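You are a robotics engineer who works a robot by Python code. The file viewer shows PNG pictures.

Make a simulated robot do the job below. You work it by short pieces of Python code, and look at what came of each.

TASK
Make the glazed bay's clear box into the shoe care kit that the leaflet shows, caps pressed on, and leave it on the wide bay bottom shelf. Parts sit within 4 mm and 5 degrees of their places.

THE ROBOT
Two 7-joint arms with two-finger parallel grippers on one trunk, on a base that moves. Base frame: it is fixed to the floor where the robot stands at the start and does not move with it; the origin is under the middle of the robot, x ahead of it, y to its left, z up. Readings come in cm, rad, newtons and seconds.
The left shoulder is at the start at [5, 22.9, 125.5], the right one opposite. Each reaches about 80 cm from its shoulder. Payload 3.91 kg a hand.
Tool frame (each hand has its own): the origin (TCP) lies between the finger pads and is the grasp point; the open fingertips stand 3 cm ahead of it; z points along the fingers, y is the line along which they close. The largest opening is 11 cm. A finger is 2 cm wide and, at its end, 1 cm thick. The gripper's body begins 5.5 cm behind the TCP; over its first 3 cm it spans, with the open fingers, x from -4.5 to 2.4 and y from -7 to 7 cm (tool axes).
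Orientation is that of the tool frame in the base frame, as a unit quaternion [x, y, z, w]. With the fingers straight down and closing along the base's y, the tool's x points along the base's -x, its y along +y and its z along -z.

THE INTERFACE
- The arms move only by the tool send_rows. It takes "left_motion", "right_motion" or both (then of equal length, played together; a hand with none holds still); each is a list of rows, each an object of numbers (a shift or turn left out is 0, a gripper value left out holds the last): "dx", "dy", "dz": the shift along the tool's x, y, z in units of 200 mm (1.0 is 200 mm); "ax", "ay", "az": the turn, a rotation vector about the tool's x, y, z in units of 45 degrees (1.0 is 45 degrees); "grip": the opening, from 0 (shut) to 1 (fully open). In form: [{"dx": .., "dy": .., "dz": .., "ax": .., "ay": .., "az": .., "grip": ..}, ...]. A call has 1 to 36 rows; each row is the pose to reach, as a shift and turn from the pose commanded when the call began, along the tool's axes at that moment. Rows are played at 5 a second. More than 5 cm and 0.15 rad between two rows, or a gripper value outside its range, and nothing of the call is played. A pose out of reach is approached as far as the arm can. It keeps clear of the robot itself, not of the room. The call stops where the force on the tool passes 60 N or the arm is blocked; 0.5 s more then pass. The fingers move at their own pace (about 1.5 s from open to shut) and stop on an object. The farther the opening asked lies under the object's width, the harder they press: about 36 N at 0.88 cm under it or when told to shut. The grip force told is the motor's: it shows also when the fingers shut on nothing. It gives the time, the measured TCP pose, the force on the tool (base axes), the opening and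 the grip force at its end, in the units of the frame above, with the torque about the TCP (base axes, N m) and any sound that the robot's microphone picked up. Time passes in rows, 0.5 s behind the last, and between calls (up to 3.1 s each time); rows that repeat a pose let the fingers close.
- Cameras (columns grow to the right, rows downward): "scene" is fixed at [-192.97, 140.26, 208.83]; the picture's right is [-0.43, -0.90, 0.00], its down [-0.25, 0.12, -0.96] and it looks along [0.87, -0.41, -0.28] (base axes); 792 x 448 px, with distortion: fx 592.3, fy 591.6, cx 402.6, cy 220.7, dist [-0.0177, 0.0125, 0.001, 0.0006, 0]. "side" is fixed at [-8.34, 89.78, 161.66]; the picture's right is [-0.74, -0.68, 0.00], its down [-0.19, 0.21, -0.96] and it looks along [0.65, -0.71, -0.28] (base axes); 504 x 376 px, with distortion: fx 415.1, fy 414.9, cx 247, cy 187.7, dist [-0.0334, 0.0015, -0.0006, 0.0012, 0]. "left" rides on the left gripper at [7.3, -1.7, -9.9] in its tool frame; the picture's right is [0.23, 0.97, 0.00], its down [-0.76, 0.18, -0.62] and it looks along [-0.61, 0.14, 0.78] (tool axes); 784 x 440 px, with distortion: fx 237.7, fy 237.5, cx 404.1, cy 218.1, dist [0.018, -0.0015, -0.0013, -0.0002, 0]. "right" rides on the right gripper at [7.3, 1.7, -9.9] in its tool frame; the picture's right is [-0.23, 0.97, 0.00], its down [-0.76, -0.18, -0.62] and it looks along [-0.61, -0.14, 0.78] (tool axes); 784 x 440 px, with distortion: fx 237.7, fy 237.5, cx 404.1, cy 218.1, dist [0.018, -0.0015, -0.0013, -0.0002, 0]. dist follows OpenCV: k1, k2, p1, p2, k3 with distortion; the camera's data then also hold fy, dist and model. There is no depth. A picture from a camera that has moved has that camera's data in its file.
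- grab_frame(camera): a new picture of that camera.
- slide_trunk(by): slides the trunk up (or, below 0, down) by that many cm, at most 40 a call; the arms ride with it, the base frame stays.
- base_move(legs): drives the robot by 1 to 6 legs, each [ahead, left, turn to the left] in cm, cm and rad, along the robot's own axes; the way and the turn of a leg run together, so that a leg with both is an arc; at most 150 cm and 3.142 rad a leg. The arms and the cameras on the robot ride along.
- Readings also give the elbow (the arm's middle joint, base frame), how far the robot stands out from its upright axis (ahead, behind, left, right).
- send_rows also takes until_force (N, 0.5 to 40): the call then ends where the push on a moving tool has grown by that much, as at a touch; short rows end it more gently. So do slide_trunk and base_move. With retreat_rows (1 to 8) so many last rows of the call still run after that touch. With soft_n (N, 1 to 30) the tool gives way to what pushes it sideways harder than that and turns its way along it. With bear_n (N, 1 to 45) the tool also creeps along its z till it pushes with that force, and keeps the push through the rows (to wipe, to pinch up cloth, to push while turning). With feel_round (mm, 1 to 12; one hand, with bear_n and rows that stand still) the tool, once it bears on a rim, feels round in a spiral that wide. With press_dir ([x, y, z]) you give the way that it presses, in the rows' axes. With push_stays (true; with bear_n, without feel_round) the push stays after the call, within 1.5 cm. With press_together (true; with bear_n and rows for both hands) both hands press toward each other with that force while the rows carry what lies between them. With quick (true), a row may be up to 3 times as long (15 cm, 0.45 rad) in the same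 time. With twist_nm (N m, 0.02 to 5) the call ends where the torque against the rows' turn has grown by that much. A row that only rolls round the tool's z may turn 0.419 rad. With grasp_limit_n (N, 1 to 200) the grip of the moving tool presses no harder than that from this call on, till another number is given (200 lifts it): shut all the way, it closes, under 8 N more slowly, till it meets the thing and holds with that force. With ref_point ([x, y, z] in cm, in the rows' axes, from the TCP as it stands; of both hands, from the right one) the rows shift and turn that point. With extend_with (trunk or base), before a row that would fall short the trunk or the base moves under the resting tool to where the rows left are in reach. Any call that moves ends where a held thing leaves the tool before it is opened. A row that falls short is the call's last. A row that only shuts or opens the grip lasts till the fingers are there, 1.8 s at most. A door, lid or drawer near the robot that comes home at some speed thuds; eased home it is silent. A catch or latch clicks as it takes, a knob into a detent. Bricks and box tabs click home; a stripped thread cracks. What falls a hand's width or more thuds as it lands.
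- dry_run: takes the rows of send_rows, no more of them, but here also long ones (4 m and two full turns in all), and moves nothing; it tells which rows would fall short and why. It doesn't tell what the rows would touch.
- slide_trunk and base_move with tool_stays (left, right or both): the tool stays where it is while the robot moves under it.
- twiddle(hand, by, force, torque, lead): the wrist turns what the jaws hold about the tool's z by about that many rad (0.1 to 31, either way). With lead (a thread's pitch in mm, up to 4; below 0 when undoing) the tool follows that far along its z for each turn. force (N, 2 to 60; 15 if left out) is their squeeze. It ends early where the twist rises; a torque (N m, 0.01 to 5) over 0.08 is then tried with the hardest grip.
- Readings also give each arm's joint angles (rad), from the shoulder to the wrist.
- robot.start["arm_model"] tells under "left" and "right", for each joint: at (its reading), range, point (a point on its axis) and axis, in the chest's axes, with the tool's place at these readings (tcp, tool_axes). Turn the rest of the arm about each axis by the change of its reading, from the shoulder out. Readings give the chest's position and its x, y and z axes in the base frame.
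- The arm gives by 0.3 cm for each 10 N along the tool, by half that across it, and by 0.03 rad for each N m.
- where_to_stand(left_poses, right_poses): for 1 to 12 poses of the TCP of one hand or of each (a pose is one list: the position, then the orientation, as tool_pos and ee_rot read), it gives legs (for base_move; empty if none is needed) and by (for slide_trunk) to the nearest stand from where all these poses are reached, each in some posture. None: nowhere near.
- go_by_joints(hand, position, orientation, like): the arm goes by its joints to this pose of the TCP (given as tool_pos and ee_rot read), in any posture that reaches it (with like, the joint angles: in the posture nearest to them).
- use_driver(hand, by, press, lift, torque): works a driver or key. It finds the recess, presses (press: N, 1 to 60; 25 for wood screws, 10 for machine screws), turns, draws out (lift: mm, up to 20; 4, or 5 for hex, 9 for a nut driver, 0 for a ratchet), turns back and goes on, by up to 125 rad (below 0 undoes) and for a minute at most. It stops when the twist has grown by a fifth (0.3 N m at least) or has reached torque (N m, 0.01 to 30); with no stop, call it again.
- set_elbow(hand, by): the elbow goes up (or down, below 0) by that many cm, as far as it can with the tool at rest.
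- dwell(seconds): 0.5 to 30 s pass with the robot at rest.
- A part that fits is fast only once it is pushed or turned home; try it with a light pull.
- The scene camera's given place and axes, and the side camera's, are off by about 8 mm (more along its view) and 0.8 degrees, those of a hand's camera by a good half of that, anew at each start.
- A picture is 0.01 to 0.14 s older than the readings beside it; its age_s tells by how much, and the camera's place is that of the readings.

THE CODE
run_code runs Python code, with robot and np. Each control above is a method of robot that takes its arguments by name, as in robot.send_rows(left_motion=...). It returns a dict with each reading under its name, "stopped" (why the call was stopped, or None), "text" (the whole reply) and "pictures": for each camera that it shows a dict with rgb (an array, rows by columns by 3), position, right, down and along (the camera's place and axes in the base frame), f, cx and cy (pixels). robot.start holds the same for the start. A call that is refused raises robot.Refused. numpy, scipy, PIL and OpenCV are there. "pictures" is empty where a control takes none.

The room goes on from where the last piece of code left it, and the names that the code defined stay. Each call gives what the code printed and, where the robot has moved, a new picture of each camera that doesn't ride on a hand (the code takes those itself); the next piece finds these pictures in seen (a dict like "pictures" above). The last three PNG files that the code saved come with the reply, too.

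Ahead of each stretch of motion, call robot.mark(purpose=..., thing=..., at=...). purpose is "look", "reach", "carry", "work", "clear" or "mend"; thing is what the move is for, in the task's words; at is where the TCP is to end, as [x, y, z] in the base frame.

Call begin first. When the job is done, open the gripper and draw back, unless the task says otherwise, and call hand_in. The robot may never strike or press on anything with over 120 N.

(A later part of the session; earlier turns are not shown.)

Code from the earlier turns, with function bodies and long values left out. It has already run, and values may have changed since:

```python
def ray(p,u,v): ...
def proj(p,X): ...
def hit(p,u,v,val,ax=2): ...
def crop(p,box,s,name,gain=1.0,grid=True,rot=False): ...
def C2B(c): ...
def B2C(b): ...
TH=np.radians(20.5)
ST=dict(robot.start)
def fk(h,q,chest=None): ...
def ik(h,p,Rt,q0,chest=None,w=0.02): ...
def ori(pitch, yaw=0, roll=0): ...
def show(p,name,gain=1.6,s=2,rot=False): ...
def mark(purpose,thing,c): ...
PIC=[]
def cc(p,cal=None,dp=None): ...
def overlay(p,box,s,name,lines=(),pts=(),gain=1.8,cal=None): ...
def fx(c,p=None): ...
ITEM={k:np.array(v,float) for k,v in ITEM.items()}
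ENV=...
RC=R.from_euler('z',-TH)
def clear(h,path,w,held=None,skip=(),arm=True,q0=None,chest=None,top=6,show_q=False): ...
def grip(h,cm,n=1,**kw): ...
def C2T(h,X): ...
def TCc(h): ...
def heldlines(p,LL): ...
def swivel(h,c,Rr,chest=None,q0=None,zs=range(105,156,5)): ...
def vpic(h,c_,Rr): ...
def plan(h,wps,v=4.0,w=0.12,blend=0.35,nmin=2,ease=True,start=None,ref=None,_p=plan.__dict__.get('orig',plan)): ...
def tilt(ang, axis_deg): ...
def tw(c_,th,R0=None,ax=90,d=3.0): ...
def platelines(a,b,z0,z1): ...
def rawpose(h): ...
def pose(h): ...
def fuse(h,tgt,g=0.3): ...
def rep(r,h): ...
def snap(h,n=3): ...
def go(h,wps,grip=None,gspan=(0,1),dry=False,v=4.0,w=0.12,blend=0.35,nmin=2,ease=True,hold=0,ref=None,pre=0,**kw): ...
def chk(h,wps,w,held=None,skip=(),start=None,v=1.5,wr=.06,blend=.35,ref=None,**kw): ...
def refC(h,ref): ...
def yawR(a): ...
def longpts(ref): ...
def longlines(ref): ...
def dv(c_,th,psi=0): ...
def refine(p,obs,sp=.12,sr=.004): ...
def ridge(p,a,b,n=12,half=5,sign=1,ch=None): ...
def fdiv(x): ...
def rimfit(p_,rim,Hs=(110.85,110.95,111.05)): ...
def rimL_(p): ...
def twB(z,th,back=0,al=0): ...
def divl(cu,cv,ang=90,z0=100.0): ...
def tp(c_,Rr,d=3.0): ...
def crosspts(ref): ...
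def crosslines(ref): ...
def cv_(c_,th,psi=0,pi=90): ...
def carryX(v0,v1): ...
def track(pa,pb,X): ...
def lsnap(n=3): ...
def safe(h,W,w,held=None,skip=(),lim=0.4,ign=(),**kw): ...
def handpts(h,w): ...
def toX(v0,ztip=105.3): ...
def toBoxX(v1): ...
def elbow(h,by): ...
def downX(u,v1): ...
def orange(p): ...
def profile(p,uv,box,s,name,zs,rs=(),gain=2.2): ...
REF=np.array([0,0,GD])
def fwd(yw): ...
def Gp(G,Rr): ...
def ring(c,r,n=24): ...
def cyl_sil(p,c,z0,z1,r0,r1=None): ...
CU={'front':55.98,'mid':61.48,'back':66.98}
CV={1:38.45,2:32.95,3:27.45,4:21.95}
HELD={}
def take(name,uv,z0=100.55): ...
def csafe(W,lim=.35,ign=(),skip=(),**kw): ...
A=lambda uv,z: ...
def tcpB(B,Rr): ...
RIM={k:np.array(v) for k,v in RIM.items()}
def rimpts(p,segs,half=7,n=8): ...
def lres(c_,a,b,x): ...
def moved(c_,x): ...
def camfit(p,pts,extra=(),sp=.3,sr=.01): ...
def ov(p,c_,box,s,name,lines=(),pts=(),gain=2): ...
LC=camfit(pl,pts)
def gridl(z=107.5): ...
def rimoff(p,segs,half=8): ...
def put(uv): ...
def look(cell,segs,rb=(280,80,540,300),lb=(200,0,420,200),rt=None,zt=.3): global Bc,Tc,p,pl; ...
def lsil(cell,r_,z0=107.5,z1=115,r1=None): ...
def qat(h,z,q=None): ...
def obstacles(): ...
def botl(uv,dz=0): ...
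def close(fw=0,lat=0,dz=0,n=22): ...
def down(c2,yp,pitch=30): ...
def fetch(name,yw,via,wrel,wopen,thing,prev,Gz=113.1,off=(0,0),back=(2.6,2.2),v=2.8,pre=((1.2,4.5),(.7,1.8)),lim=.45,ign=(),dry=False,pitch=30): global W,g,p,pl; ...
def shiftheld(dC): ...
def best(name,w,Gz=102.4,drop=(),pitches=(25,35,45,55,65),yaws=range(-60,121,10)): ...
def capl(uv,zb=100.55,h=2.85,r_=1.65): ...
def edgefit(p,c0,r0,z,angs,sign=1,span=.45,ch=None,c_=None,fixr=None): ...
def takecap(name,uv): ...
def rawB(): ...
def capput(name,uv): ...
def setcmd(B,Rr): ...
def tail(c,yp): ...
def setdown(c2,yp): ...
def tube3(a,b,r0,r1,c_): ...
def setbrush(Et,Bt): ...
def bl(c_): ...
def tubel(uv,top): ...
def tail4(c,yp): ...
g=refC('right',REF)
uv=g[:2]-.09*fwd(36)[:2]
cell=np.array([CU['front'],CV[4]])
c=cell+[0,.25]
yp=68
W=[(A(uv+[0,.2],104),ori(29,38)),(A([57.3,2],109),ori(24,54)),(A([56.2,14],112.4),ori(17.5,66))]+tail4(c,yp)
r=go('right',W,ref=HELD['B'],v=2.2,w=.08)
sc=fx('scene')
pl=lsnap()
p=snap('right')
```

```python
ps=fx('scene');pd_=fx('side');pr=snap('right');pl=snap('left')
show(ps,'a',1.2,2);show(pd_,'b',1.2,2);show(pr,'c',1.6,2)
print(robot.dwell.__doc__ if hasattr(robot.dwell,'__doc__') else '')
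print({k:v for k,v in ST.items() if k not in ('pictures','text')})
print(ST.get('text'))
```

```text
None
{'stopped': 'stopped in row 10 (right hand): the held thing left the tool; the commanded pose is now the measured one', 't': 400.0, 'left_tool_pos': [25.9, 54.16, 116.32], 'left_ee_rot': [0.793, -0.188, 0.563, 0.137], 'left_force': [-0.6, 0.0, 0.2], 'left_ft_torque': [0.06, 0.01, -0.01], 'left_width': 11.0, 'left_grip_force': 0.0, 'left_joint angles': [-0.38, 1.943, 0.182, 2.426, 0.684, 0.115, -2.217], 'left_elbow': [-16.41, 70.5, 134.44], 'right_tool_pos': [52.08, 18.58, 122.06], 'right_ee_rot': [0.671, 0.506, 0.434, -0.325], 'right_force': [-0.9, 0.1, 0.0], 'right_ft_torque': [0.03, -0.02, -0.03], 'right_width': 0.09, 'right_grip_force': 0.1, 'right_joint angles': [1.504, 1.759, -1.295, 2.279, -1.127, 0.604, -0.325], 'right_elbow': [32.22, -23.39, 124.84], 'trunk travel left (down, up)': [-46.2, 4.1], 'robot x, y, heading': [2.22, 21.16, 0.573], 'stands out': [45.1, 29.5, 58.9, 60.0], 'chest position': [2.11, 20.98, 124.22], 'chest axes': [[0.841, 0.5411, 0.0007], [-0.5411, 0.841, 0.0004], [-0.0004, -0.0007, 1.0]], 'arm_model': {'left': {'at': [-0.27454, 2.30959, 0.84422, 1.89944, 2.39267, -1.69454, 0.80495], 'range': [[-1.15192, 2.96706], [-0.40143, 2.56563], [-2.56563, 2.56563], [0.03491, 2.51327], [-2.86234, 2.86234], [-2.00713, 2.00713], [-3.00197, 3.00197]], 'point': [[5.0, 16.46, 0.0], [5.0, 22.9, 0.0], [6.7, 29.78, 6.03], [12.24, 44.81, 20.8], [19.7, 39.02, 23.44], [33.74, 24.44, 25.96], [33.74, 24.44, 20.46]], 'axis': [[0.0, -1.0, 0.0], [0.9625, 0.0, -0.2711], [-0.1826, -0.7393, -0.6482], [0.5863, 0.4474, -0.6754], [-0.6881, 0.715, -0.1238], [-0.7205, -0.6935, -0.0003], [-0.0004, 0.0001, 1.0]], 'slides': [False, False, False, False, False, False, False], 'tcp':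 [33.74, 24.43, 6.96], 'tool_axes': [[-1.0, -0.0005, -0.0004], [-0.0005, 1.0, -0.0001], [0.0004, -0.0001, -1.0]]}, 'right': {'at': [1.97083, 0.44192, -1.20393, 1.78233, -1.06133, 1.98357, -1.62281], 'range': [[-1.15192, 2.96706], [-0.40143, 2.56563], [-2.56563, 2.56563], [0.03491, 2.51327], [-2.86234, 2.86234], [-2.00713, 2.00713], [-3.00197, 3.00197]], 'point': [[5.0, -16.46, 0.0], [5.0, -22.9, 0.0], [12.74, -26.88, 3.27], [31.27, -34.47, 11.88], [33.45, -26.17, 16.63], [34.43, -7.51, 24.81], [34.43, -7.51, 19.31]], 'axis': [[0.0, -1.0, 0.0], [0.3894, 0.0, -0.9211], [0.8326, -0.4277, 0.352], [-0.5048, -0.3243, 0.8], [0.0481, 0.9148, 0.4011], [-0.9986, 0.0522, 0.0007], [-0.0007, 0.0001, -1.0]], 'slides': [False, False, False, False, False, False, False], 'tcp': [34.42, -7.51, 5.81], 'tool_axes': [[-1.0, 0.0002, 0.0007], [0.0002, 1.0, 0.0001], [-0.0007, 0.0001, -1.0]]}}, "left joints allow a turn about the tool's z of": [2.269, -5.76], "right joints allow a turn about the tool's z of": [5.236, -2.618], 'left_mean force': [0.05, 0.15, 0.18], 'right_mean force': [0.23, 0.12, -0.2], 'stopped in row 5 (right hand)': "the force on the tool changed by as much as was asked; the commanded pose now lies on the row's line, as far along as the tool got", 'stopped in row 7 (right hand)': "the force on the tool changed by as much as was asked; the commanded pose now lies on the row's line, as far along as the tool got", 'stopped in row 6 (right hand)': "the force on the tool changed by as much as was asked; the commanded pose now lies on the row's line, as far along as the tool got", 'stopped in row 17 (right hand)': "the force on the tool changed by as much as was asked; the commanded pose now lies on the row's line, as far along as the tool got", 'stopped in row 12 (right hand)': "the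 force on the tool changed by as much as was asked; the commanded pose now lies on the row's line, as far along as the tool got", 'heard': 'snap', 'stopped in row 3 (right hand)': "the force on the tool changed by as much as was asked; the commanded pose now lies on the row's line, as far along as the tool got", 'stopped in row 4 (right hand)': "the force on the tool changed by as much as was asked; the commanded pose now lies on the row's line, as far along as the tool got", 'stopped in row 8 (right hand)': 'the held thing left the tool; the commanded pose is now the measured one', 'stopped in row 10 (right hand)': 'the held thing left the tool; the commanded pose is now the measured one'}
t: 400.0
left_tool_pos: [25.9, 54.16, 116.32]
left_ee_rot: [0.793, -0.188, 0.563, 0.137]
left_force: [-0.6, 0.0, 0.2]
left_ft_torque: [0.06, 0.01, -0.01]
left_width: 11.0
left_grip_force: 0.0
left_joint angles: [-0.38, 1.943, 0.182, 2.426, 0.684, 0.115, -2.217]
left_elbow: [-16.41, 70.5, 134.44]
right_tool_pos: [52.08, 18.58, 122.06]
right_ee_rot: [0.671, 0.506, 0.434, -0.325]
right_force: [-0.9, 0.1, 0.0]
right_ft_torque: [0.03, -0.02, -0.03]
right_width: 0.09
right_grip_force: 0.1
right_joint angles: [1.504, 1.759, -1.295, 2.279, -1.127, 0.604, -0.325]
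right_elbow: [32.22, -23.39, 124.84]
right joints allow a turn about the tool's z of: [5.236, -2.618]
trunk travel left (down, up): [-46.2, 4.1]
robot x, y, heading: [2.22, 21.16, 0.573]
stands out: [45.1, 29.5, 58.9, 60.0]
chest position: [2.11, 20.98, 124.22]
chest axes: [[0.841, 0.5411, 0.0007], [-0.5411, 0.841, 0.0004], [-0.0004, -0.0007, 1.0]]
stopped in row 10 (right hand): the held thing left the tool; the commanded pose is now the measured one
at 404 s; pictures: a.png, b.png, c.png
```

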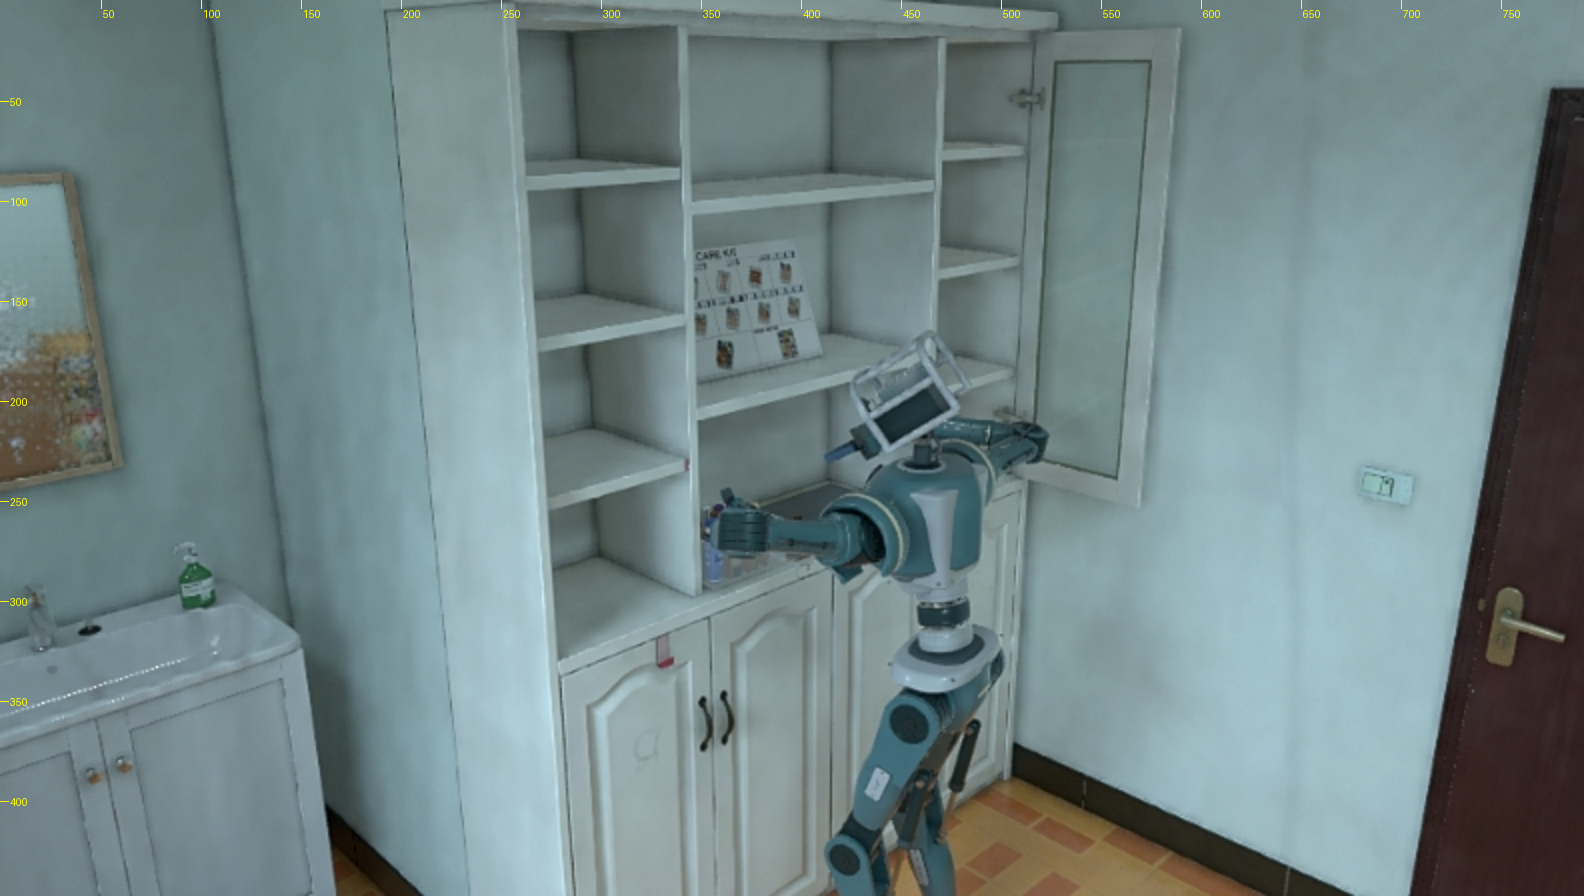

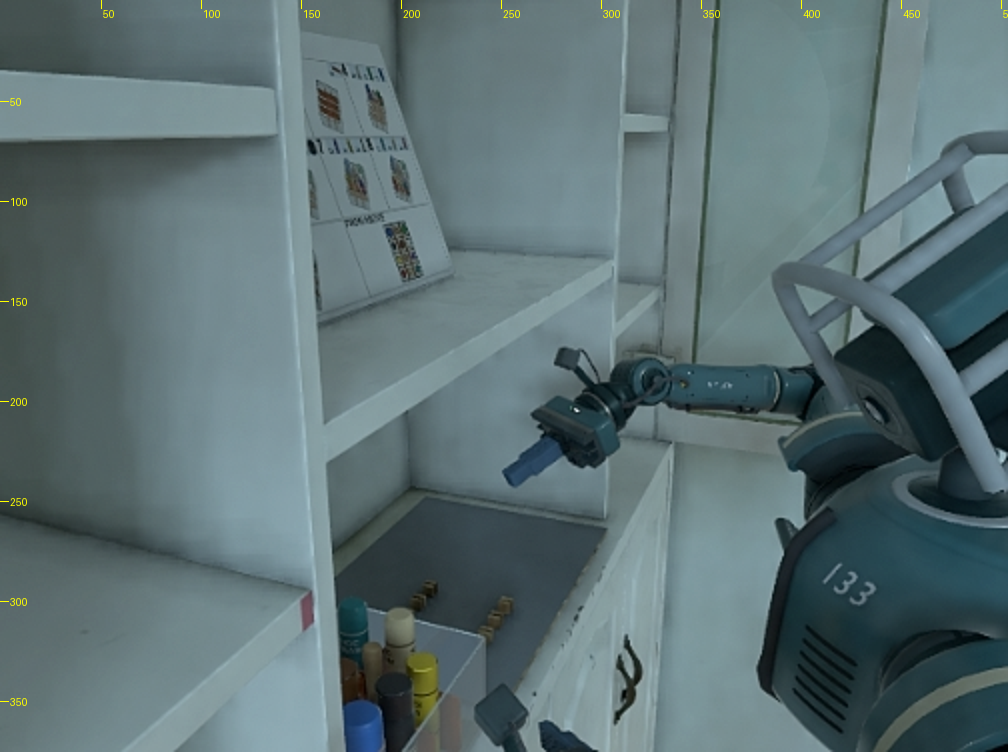

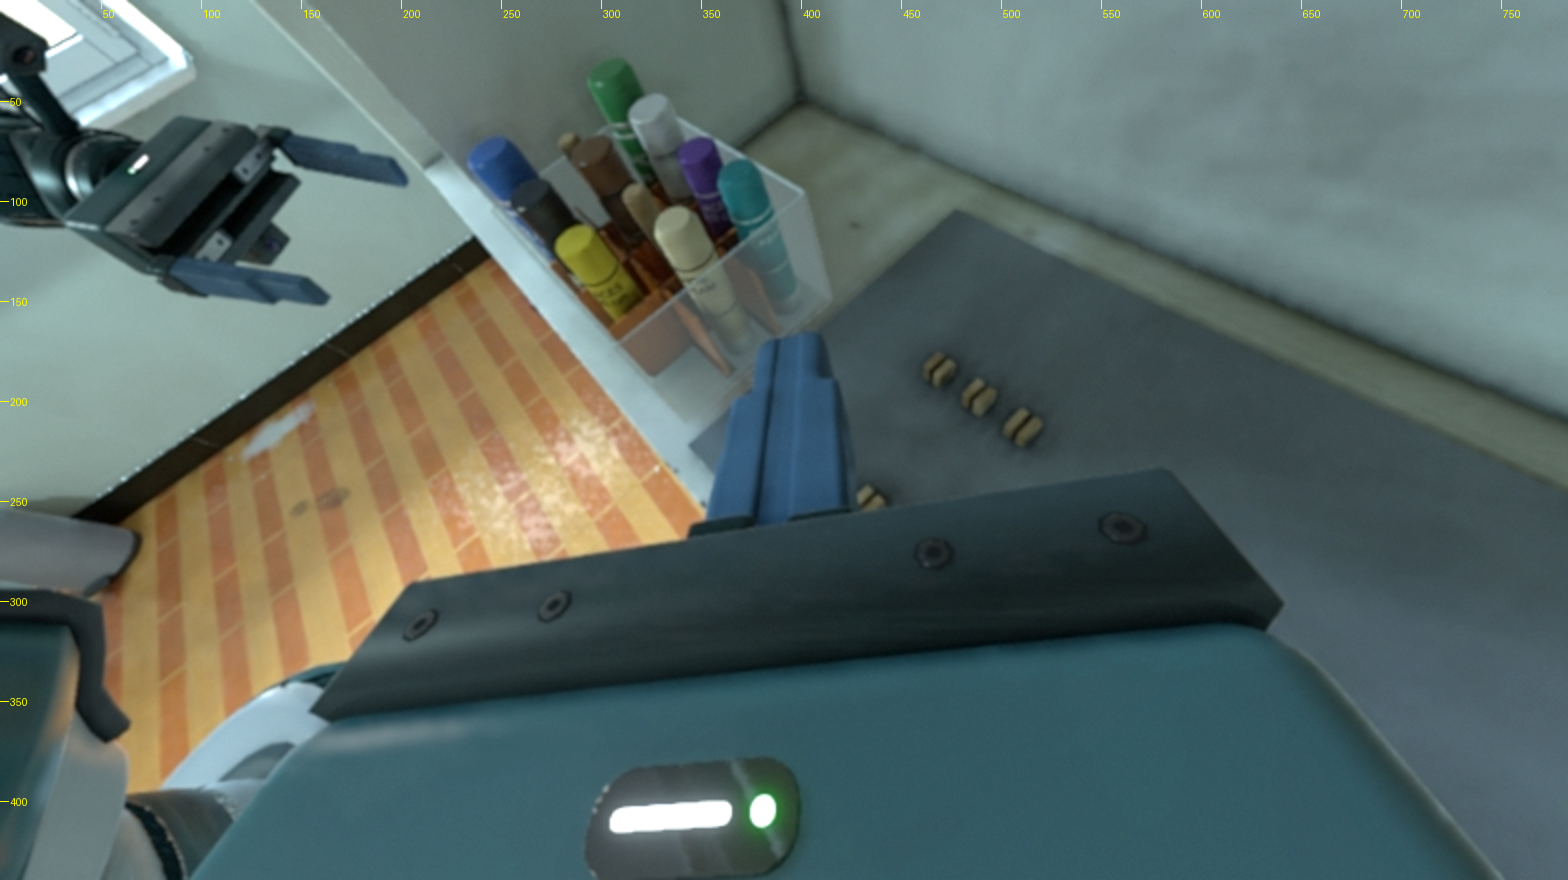

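```python
print(list(ENV.keys()) if isinstance(ENV,dict) else ENV)
W=[(np.array([43,-12,119.]),ori(38,42)),(np.array([37,-26,104.]),ori(78,15))]
chk('right',W,0.1,top=8)
go('right',W,dry=True,v=4.5,w=.13)
for z in (3.5,6,10):
  for pos in ([30,-20],[20,-30]):
    P=list(C2B(np.array(pos+[z],float)))+list(ori(90,0).as_quat())
    try:
        r=robot.where_to_stand(right_poses=[[float(x) for x in P]]);print(z,pos,r.get('text'))
    except Exception as e: print(z,pos,e)
```

```text
['counter', 'mat', 'back', 'lwall', 'rwall', 'shelf', 'gshelf', 'lshelf', 'gwall', 'door', 'box0', 'box1', 'box2', 'box3', 'LA', 'LB', 'X2', 'X1', 'X3', 'LH0', 'LH1', 'LH2', 'LH3', 'LH4', 'LH5', 'hold58_6', 'hold69_6', 'hold58_2', 'hold69_2', 'hold58_-1', 'hold69_-1']
  clear: cam-shelf 3.7@0, wrist-shelf 9.5@0, flange-shelf 9.9@0, finger-counter 10.1@23, cam-rwall 10.4@27, rail-shelf 10.7@0, forearm-shelf 11.3@0, finger-mat 12.2@22 | ik 0.00 [ 1.15  2.39 -1.49  2.31 -1.45  1.01 -0.15]
12 every row is in reach
3.5 [30, -20] legs: None
by: None
3.5 [20, -30] legs: None
by: None
6 [30, -20] legs: None
by: None
6 [20, -30] legs: None
by: None
10 [30, -20] legs: [[-15.0, -15.0, 0.0], [0.0, 0.0, 0.262]]
by: -40.0
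10 [20, -30] legs: [[-15.0, -15.0, 0.0]]
by: -40.0
at 404 s; pictures: scene, side
```

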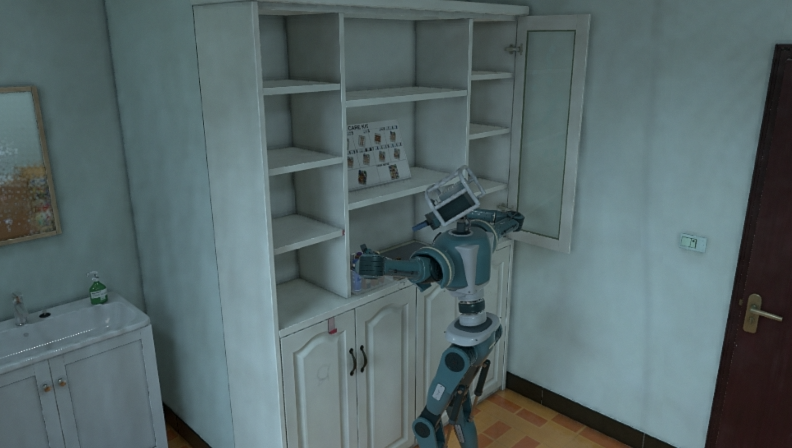

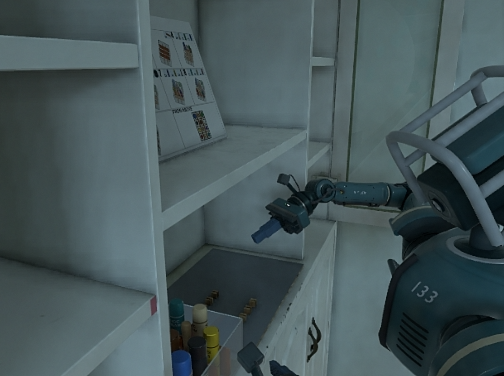

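```python
mark('mend','red tube',W[-1][0])
r=go('right',W,grip=7.0,v=4.5,w=.13)
pr=snap('right');show(pr,'c',1.3,2)
```

```text
right C [ 37.   -26.01 104.07] read [ 37.01 -26.04 104.23] z [ 0.2   0.05 -0.98] y [ 0.26 -0.97  0.  ] w 7.04 gf 0.1 F [ 0.95 -0.03 -0.1 ] T [ 0.03 -0.01  0.02] 
   q [ 1.15  2.39 -1.48  2.31 -1.45  1.01 -0.15] elb [  5.14 -28.37 133.03] t 406.5
at 407 s; pictures: scene, side, c.png
```

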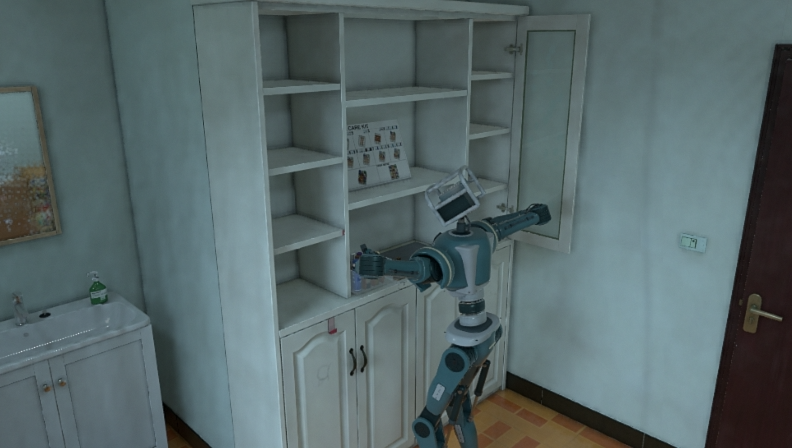

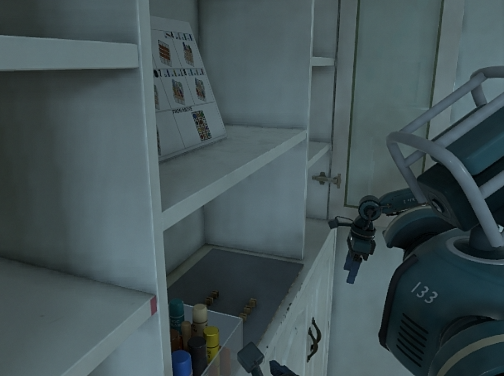

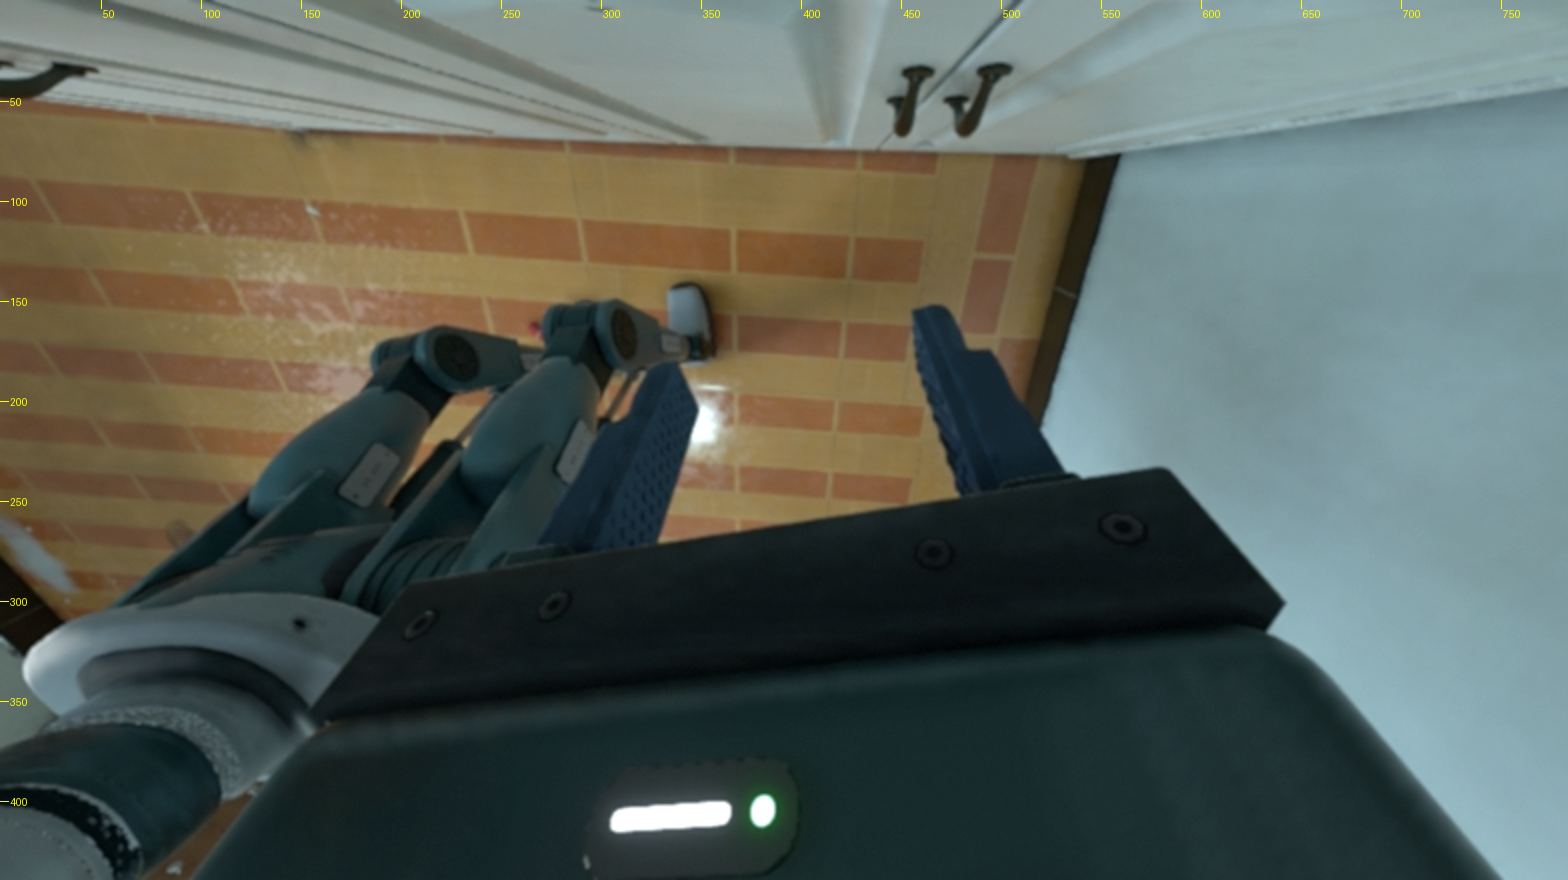

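```python
pr=snap('right',6);cr=cc(pr);PF0=cr
crop(pr,(220,120,380,210),9,'a',1.5)
print(cr['position'])
for nm,(x,y) in dict(red=(267,163),toe=(343,141),heel=(348,181),footL=(333,150),footR=(355,155),cab1=(200,68),cab2=(400,75),corner=(545,78),wall=(515,200)).items():
    print(nm,hit(cr,x,y,0.0),hit(cr,x,y,1.5),hit(cr,x,y,6))
```

```text
[ 42.44 -26.78 115.03]
red [ 9.62 46.95  0.  ] [10.05 45.99  1.5 ] [11.33 43.1   6.  ]
toe [22.2   7.69  0.  ] [22.46  7.24  1.5 ] [23.25  5.89  6.  ]
heel [2.62 6.76 0.  ] [3.14 6.32 1.5 ] [4.7  5.01 6.  ]
footL [17.78 12.91  0.  ] [18.1  12.39  1.5 ] [19.07 10.84  6.  ]
footR [15.95  2.37  0.  ] [16.3   1.98  1.5 ] [17.34  0.84  6.  ]
cab1 [48.67 66.12  0.  ] [48.59 64.91  1.5 ] [48.34 61.28  6.  ]
cab2 [ 49.65 -18.49   0.  ] [ 49.56 -18.6    1.5 ] [ 49.28 -18.92   6.  ]
corner [ 50.29 -77.08   0.  ] [ 50.19 -76.43   1.5 ] [ 49.88 -74.46   6.  ]
wall [ -2.8  -78.61   0.  ] [ -2.21 -77.93   1.5 ] [ -0.44 -75.9    6.  ]
at 407 s; pictures: a.png
```

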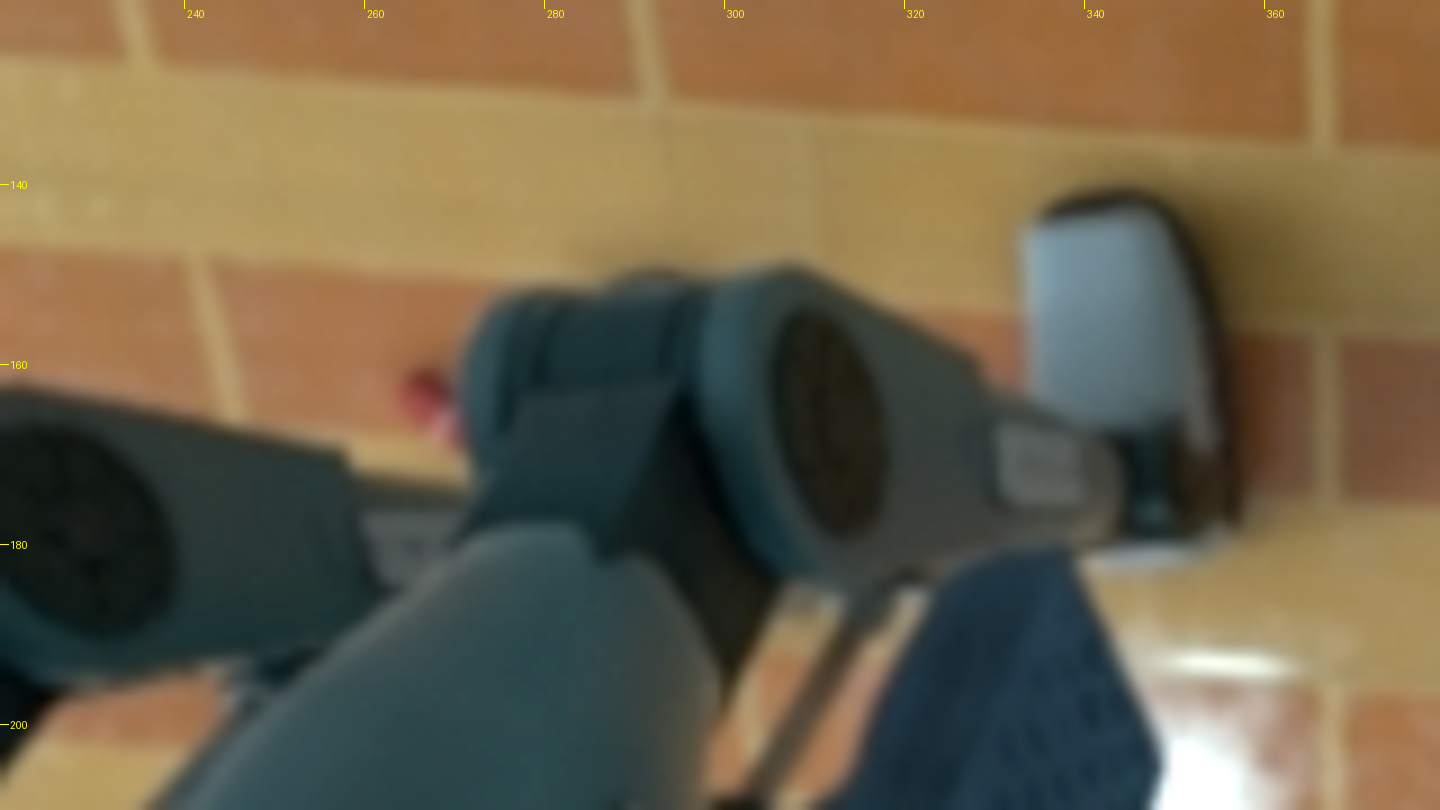

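```python
print(len(PIC))
for p in PIC[-16:]:
    tp,tR=p['tcp'];print(p['id'],p['hand'],B2C(tp),(RC*tR).as_matrix()[:,2])
print(HELD.keys(),{k:v for k,v in HELD.items() if k!='pts'})
```

```text
131
115 right [ 61.    25.51 113.01] [ 0.22  0.77 -0.6 ]
116 right [ 60.77  25.57 112.22] [ 0.22  0.77 -0.6 ]
117 right [ 76.95   3.8  113.91] [ 0.48  0.72 -0.5 ]
118 right [ 76.81   4.02 114.  ] [ 0.48  0.72 -0.5 ]
119 right [ 66.46  20.49 114.27] [ 0.27  0.82 -0.5 ]
120 right [ 68.03 -12.2  113.39] [ 0.6   0.62 -0.5 ]
121 right [ 68.13 -11.97 113.38] [ 0.6   0.62 -0.5 ]
122 right [ 60.92  20.56 113.65] [ 0.27  0.82 -0.5 ]
123 right [ 56.57 -10.96 113.99] [ 0.7   0.51 -0.5 ]
124 right [ 56.7  -10.86 114.  ] [ 0.7   0.51 -0.5 ]
125 right [ 55.39  -0.84 121.96] [ 0.54  0.73 -0.41]
126 right [ 55.39  -0.84 121.96] [ 0.54  0.73 -0.41]
127 right [ 55.39  -0.84 121.96] [ 0.54  0.73 -0.41]
128 left [ 43.34  41.59 116.35] [ 0.64 -0.7  -0.33]
129 right [ 37.   -26.01 104.07] [ 0.2   0.05 -0.98]
130 right [ 37.   -26.01 104.07] [ 0.2   0.05 -0.98]
dict_keys(['name', 'pts', 'B', 'T', 'L', 'r', 'R0']) {'name': 'red', 'B': array([-10.77,   0.02,   8.24]), 'T': array([ 0.65, -0.  ,  1.62]), 'L': np.float64(13.200000000000003), 'r': np.float64(1.55), 'R0': Rotation.from_matrix(array([[ 0.28,  0.83,  0.48],
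                            [ 0.42, -0.55,  0.72],
                            [ 0.87, -0.  , -0.5 ]]))}
at 407 s; pictures: none, as the robot has not moved
```

```python
crop(PIC[123],(300,110,520,290),6,'a',1.6);crop(PIC[124],(300,110,520,290),6,'b',1.6)
p=PIC[120];c_=cc(p);x,y=proj(c_,[58,-9,108])[0];print(x,y)
# find the stored picture with the largest side view of the red tube
best=[]
for p in PIC:
    c_=cc(p);X=np.array([[57.8,-9.9,113.7],[57.8,-9.9,100.8]]);d=(X-c_['position'])@c_['along']
    if (d>3).all():
        xy=proj(c_,X)
        if (xy[:,0]>0).all() and (xy[:,0]<784).all() and (xy[:,1]>0).all() and (xy[:,1]<300).all(): best.append((np.linalg.norm(xy[0]-xy[1]),p['id'],xy.round().tolist(),c_['position'].round(1)))
for b in sorted(best,key=lambda b:-b[0])[:10]: print(b)
```

```text
291.2467372639036 325.9102360838335
(np.float64(183.41595247103882), 33, [[737.0, 263.0], [585.0, 161.0]], array([ 70.5,   4.3, 122.5]))
(np.float64(182.02928662909696), 32, [[732.0, 263.0], [582.0, 160.0]], array([ 70.5,   3.9, 122.4]))
(np.float64(153.4430165066646), 110, [[359.0, 277.0], [350.0, 124.0]], array([ 40.7,  -8. , 115.3]))
(np.float64(126.38588548465378), 84, [[192.0, 153.0], [302.0, 217.0]], array([ 48. , -27.8, 124.8]))
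(np.float64(126.38588548465378), 85, [[192.0, 153.0], [302.0, 217.0]], array([ 48. , -27.8, 124.8]))
(np.float64(95.30911969492507), 86, [[288.0, 178.0], [364.0, 236.0]], array([ 50.6, -19.7, 124.8]))
(np.float64(94.95095524830369), 58, [[287.0, 169.0], [361.0, 229.0]], array([ 51. , -21.2, 125.3]))
(np.float64(94.95095524830369), 59, [[287.0, 169.0], [361.0, 229.0]], array([ 51. , -21.2, 125.3]))
(np.float64(93.30765534098417), 103, [[294.0, 172.0], [366.0, 232.0]], array([ 51.1, -20.3, 125.1]))
(np.float64(93.30765534098417), 104, [[294.0, 172.0], [366.0, 232.0]], array([ 51.1, -20.3, 125.1]))
at 407 s; pictures: a.png, b.png
```

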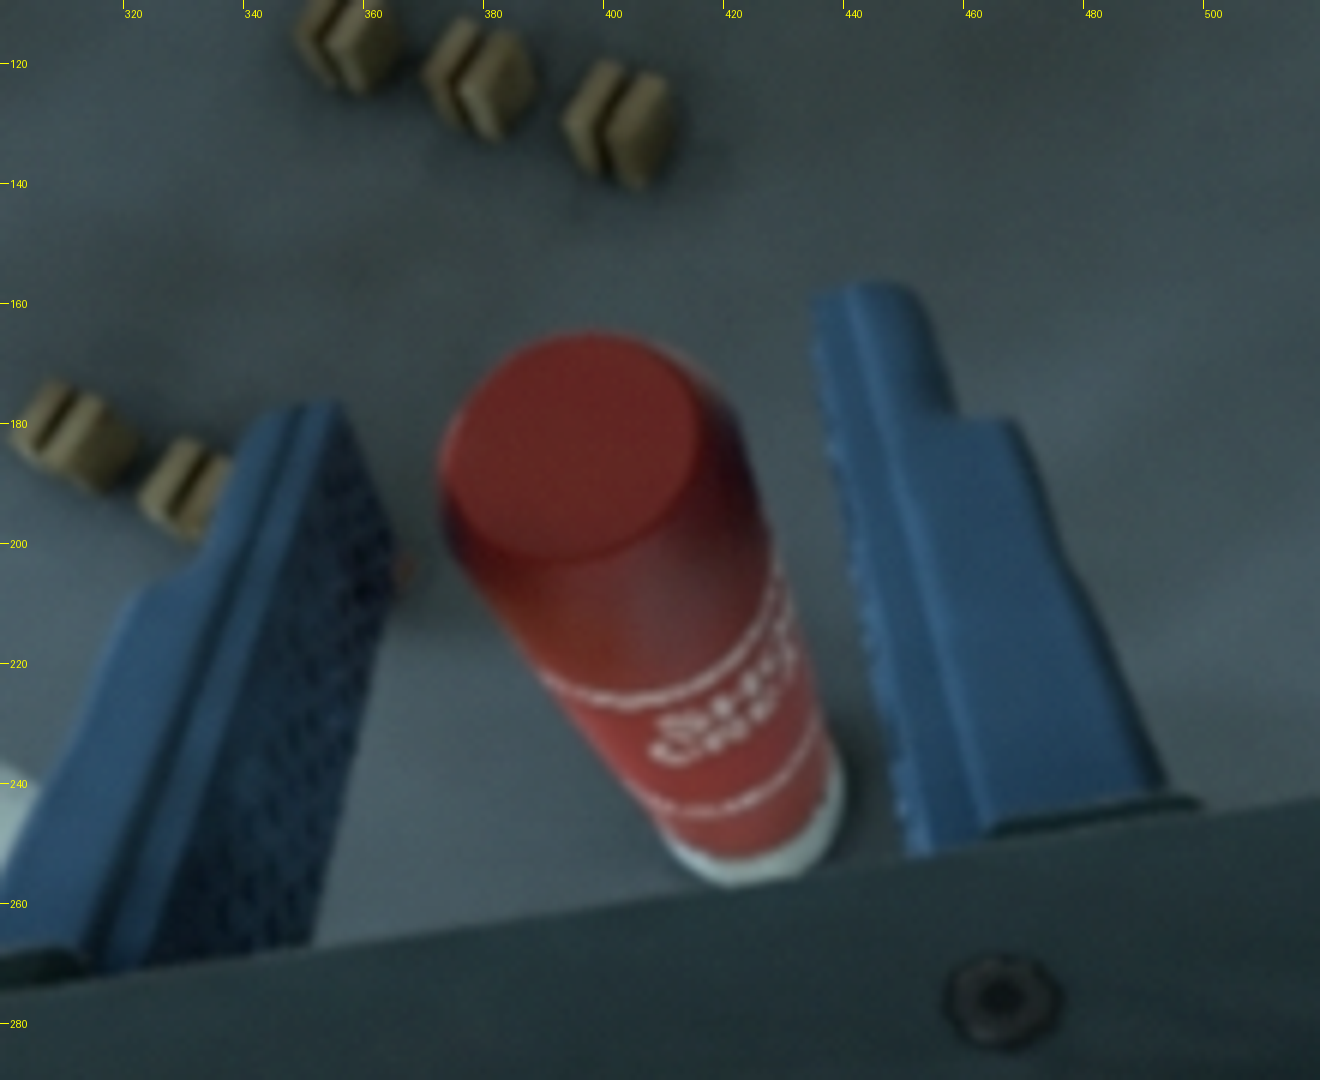

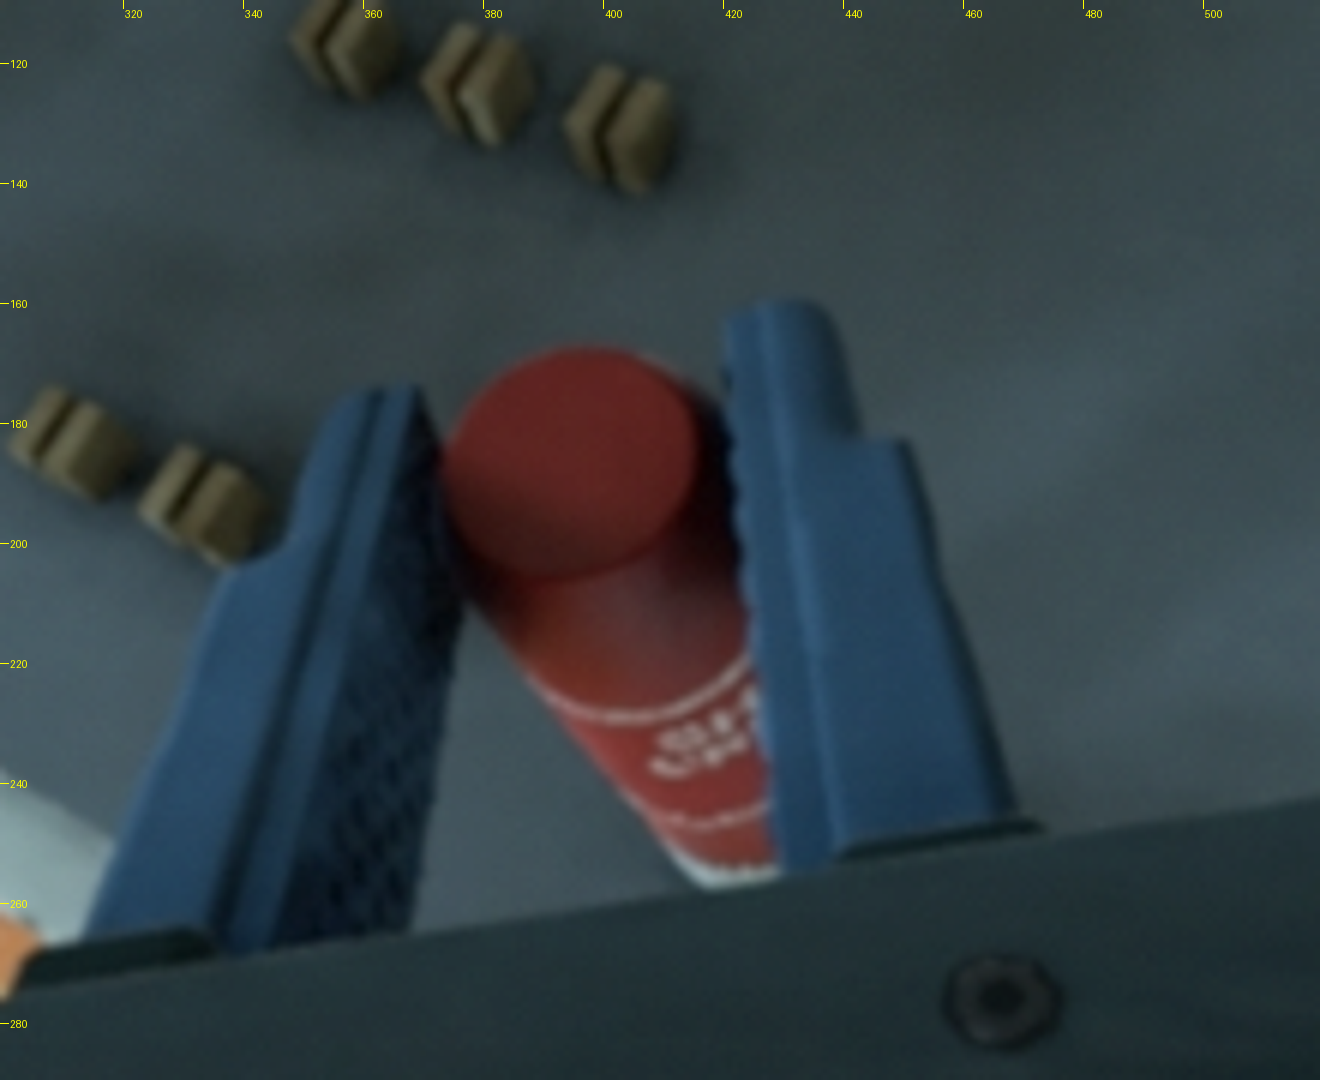

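```python
ps=fx('scene');cs=cc(ps)
crop(ps,(390,290,530,448),6,'a',1.4)
def RB():
    x,y,h=ST['robot x, y, heading'];return B2C(np.array([x,y,0.])),h-TH
def toR(X):
    o,h=RB();d=np.array(X)-o;return np.array([d[0]*np.cos(h)+d[1]*np.sin(h),-d[0]*np.sin(h)+d[1]*np.cos(h),d[2]])
def hitlat(c,x,y,lat):
    o,d=ray(c,x,y);a=toR(o);b=toR(o+d)-a;return a+b*(lat-a[1])/b[1]
print(RB())
for lat in (15,18,21):
    print(lat,'hip',hitlat(cs,456.5,360,lat),'knee',hitlat(cs,423,428.5,lat))
for lat in (-15,-18,-21):
    print(lat,'Rknee',hitlat(PF0,311,166,lat),'Rknee front',hitlat(PF0,306,149,lat),'ankle',hitlat(PF0,341,172,lat))
for nm,xy in dict(a=(265.5,162),b=(267,161),c=(269.5,167),d=(271,169),e=(266,167)).items(): print(nm,hit(PF0,*xy,1.5),toR(hit(PF0,*xy,1.5)))
for nm,xy in dict(toe=(344,141),toeL=(335,143),out=(357,165),out2=(357,177),heel=(347,182)).items(): print(nm,toR(hit(PF0,*xy,1.)))
```

```text
(array([ 9.49, 19.05,  0.  ]), np.float64(0.2152075033411624))
15 hip [-4.97 15.   84.99] knee [ 9.94 15.   46.36]
18 hip [-6.46 18.   86.94] knee [ 8.22 18.   48.91]
21 hip [-7.95 21.   88.89] knee [ 6.49 21.   51.47]
-15 Rknee [  8.76 -15.    41.38] Rknee front [ 13.98 -15.    40.65] ankle [ -0.18 -15.    17.55]
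-18 Rknee [  9.88 -18.    47.38] Rknee front [ 14.67 -18.    46.71] ankle [  1.66 -18.    25.49]
-21 Rknee [ 10.99 -21.    53.38] Rknee front [ 15.35 -21.    52.77] ankle [  3.5  -21.    33.44]
a [10.51 46.62  1.5 ] [ 6.88 26.72  1.5 ]
b [11.05 45.75  1.5 ] [ 7.22 25.75  1.5 ]
c [ 8.1  45.19  1.5 ] [ 4.22 25.83  1.5 ]
d [ 7.12 44.66  1.5 ] [ 3.15 25.53  1.5 ]
e [ 8.   46.97  1.5 ] [ 4.5  27.59  1.5 ]
toe [ 10.01 -14.61   1.  ]
toeL [  9.85 -10.12   1.  ]
out [ -1.91 -17.63   1.  ]
out2 [ -7.77 -16.01   1.  ]
heel [ -9.49 -10.24   1.  ]
at 407 s; pictures: a.png
```

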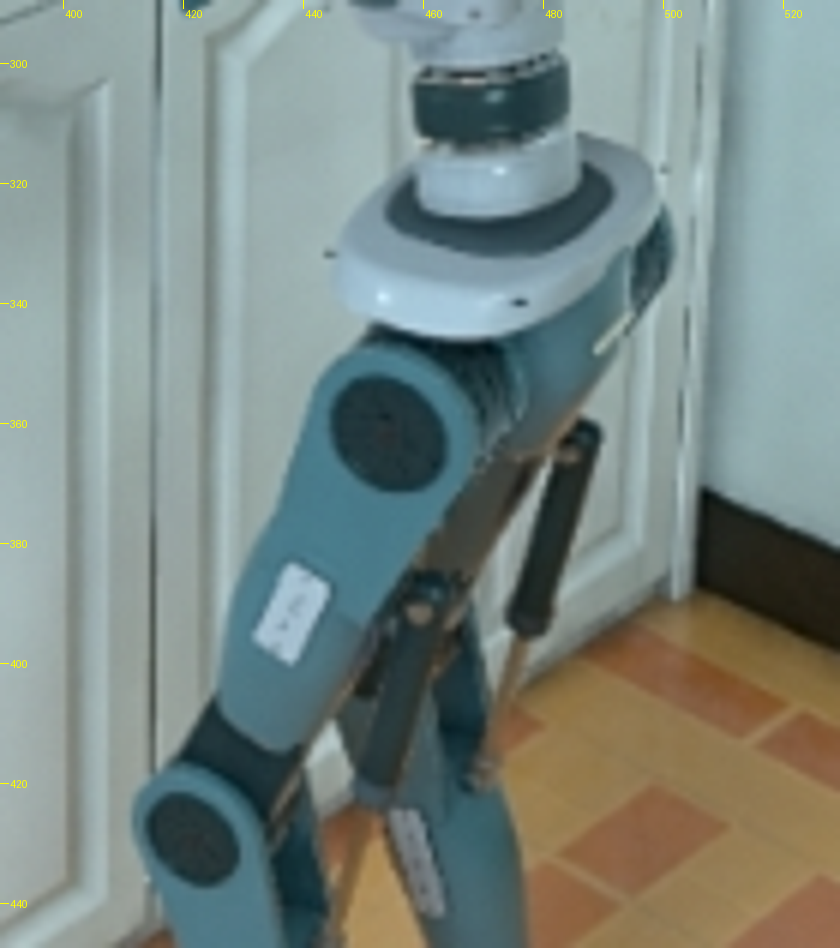

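```python
def frR(a,l,z):
    o,h=RB();return o+np.array([a*np.cos(h)-l*np.sin(h),a*np.sin(h)+l*np.cos(h),z])
WLd=[(np.array([36,55,102.]),ori(48,-12)),(np.array([25,57,76.]),ori(78,14)),(frR(8,34,54),ori(95,22))]
print(WLd[-1][0])
path,_,_=plan('left',[(C2B(a),b) for a,b in WLd],4.5,.13,.35)
q=np.array(ST['left_joint angles'])
for p_,R_ in path:
    q,e=ik('left',p_,R_,q,None,w=.05);pts=B2C(fk('left',q)[2]);print(q,round(e,2),'elb',toR(pts[3]),'wr',toR(pts[5]))
clear('left',path,11,skip=('LA','LB','LH0','LH1','LH2','LH3','LH4','LH5'))
go('left',WLd,dry=True,v=4.5,w=.13)
print(ENV['LA'],ENV['LB'],ENV['X1'],ENV['X2'],ENV['X3'],ENV['lwall'])
```

```text
[10.05 53.98 54.  ]
[-0.28  1.94  0.06  2.45  0.68  0.07 -2.21] 0.0 elb [ 10.1   51.77 134.26] wr [ 27.97  30.86 122.14]
[-0.13  1.94 -0.15  2.48  0.71  0.01 -2.24] 0.19 elb [  8.48  51.9  134.57] wr [ 26.58  31.96 121.2 ]
[-0.02  1.93 -0.32  2.48  1.22 -0.06 -2.76] 0.78 elb [  7.16  52.16 134.19] wr [ 25.83  33.23 120.16]
[ 0.29  1.82 -0.63  2.48  1.26 -0.24 -2.84] 1.16 elb [  4.8   53.22 130.7 ] wr [ 25.04  34.28 119.06]
[ 0.57  1.79 -0.95  2.48  1.13 -0.35 -2.74] 1.34 elb [  3.27  53.5  128.98] wr [ 24.23  35.04 117.84]
[ 0.86  1.77 -1.29  2.48  0.99 -0.46 -2.63] 1.33 elb [  2.22  53.65 127.22] wr [ 23.38  35.38 116.17]
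[ 1.12  1.76 -1.63  2.48  0.82 -0.56 -2.5 ] 1.06 elb [  1.7   53.73 125.55] wr [ 22.43  35.23 114.05]
[ 1.2   1.73 -1.83  2.48  0.62 -0.64 -2.31] 0.42 elb [  2.2   53.82 124.59] wr [ 21.28  34.55 111.6 ]
[ 1.15  1.67 -1.92  2.45  0.45 -0.69 -2.13] 0.0 elb [  3.82  53.93 123.83] wr [ 20.42  33.97 108.66]
[ 1.09  1.59 -1.99  2.38  0.35 -0.72 -1.97] 0.0 elb [  5.94  53.91 122.66] wr [ 19.98  33.76 105.32]
[ 1.03  1.5  -2.03  2.3   0.29 -0.74 -1.84] 0.0 elb [  8.17  53.66 121.12] wr [ 19.66  33.63 101.86]
[ 0.95  1.4  -2.06  2.2   0.26 -0.75 -1.72] 0.0 elb [ 10.18  53.15 119.27] wr [19.22 33.59 98.31]
[ 0.88  1.32 -2.07  2.1   0.24 -0.73 -1.62] 0.0 elb [ 11.79  52.43 117.19] wr [18.5  33.61 94.72]
[ 0.79  1.23 -2.08  1.98  0.22 -0.7  -1.53] 0.0 elb [ 12.95  51.51 114.9 ] wr [17.45 33.67 91.12]
[ 0.7   1.15 -2.08  1.86  0.2  -0.66 -1.45] 0.0 elb [ 13.62  50.42 112.45] wr [16.06 33.76 87.54]
[ 0.61  1.06 -2.07  1.73  0.18 -0.6  -1.38] 0.0 elb [ 13.83  49.11 109.86] wr [14.45 33.85 83.96]
[ 0.52  0.97 -2.06  1.58  0.18 -0.53 -1.33] 0.0 elb [ 13.72  47.5  107.16] wr [12.85 33.97 80.33]
[ 0.44  0.87 -2.06  1.41  0.2  -0.45 -1.3 ] 0.0 elb [ 13.29  45.52 104.39] wr [11.24 34.11 76.65]
[ 0.39  0.8  -2.06  1.27  0.23 -0.38 -1.28] 0.0 elb [ 12.84  43.81 102.41] wr [10.11 34.22 74.05]
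[ 0.36  0.76 -2.07  1.2   0.25 -0.34 -1.28] 0.0 elb [ 12.62  42.97 101.55] wr [ 9.63 34.27 72.93]
  clear: finger-lwall 3.9@0, finger-box3 6.2@0, finger-box0 6.2@0, finger-blue 7.2@0, finger-counter 7.7@4, rail-lwall 10.4@0 | ik 1.34 [ 0.36  0.76 -2.07  1.2   0.25 -0.34 -1.28]
20 left hand would fall short: row 4, 5, 6, 7, 8 (row 4: joint 4 at its end (1 is at the shoulder); short by 3.3 cm and 0.122 rad; another posture of the arm reaches the last pose; with extend_with the robot looks for a place from which the rows are in reach)
('box', array([ 64.04,  30.4 , 103.78]), array([10.8 ,  0.17,  3.77]), np.float64(1.5707963267948966)) ('box', array([ 58.57,  30.4 , 103.78]), array([10.8 ,  0.17,  3.77]), np.float64(1.5707963267948966)) ('box', array([ 61.42,  35.71, 103.7 ]), array([8.05, 0.15, 3.7 ]), np.float64(0.0)) ('box', array([ 61.37,  30.22, 103.7 ]), array([8.05, 0.15, 3.7 ]), np.float64(0.0)) ('box', array([ 61.42,  24.79, 103.7 ]), array([8.05, 0.15, 3.7 ]), 0.0) ('box', array([ 71.75,  45.55, 165.  ]), array([18.25,  1.05, 65.  ]), 0.0)
at 407 s; pictures: scene, side
```

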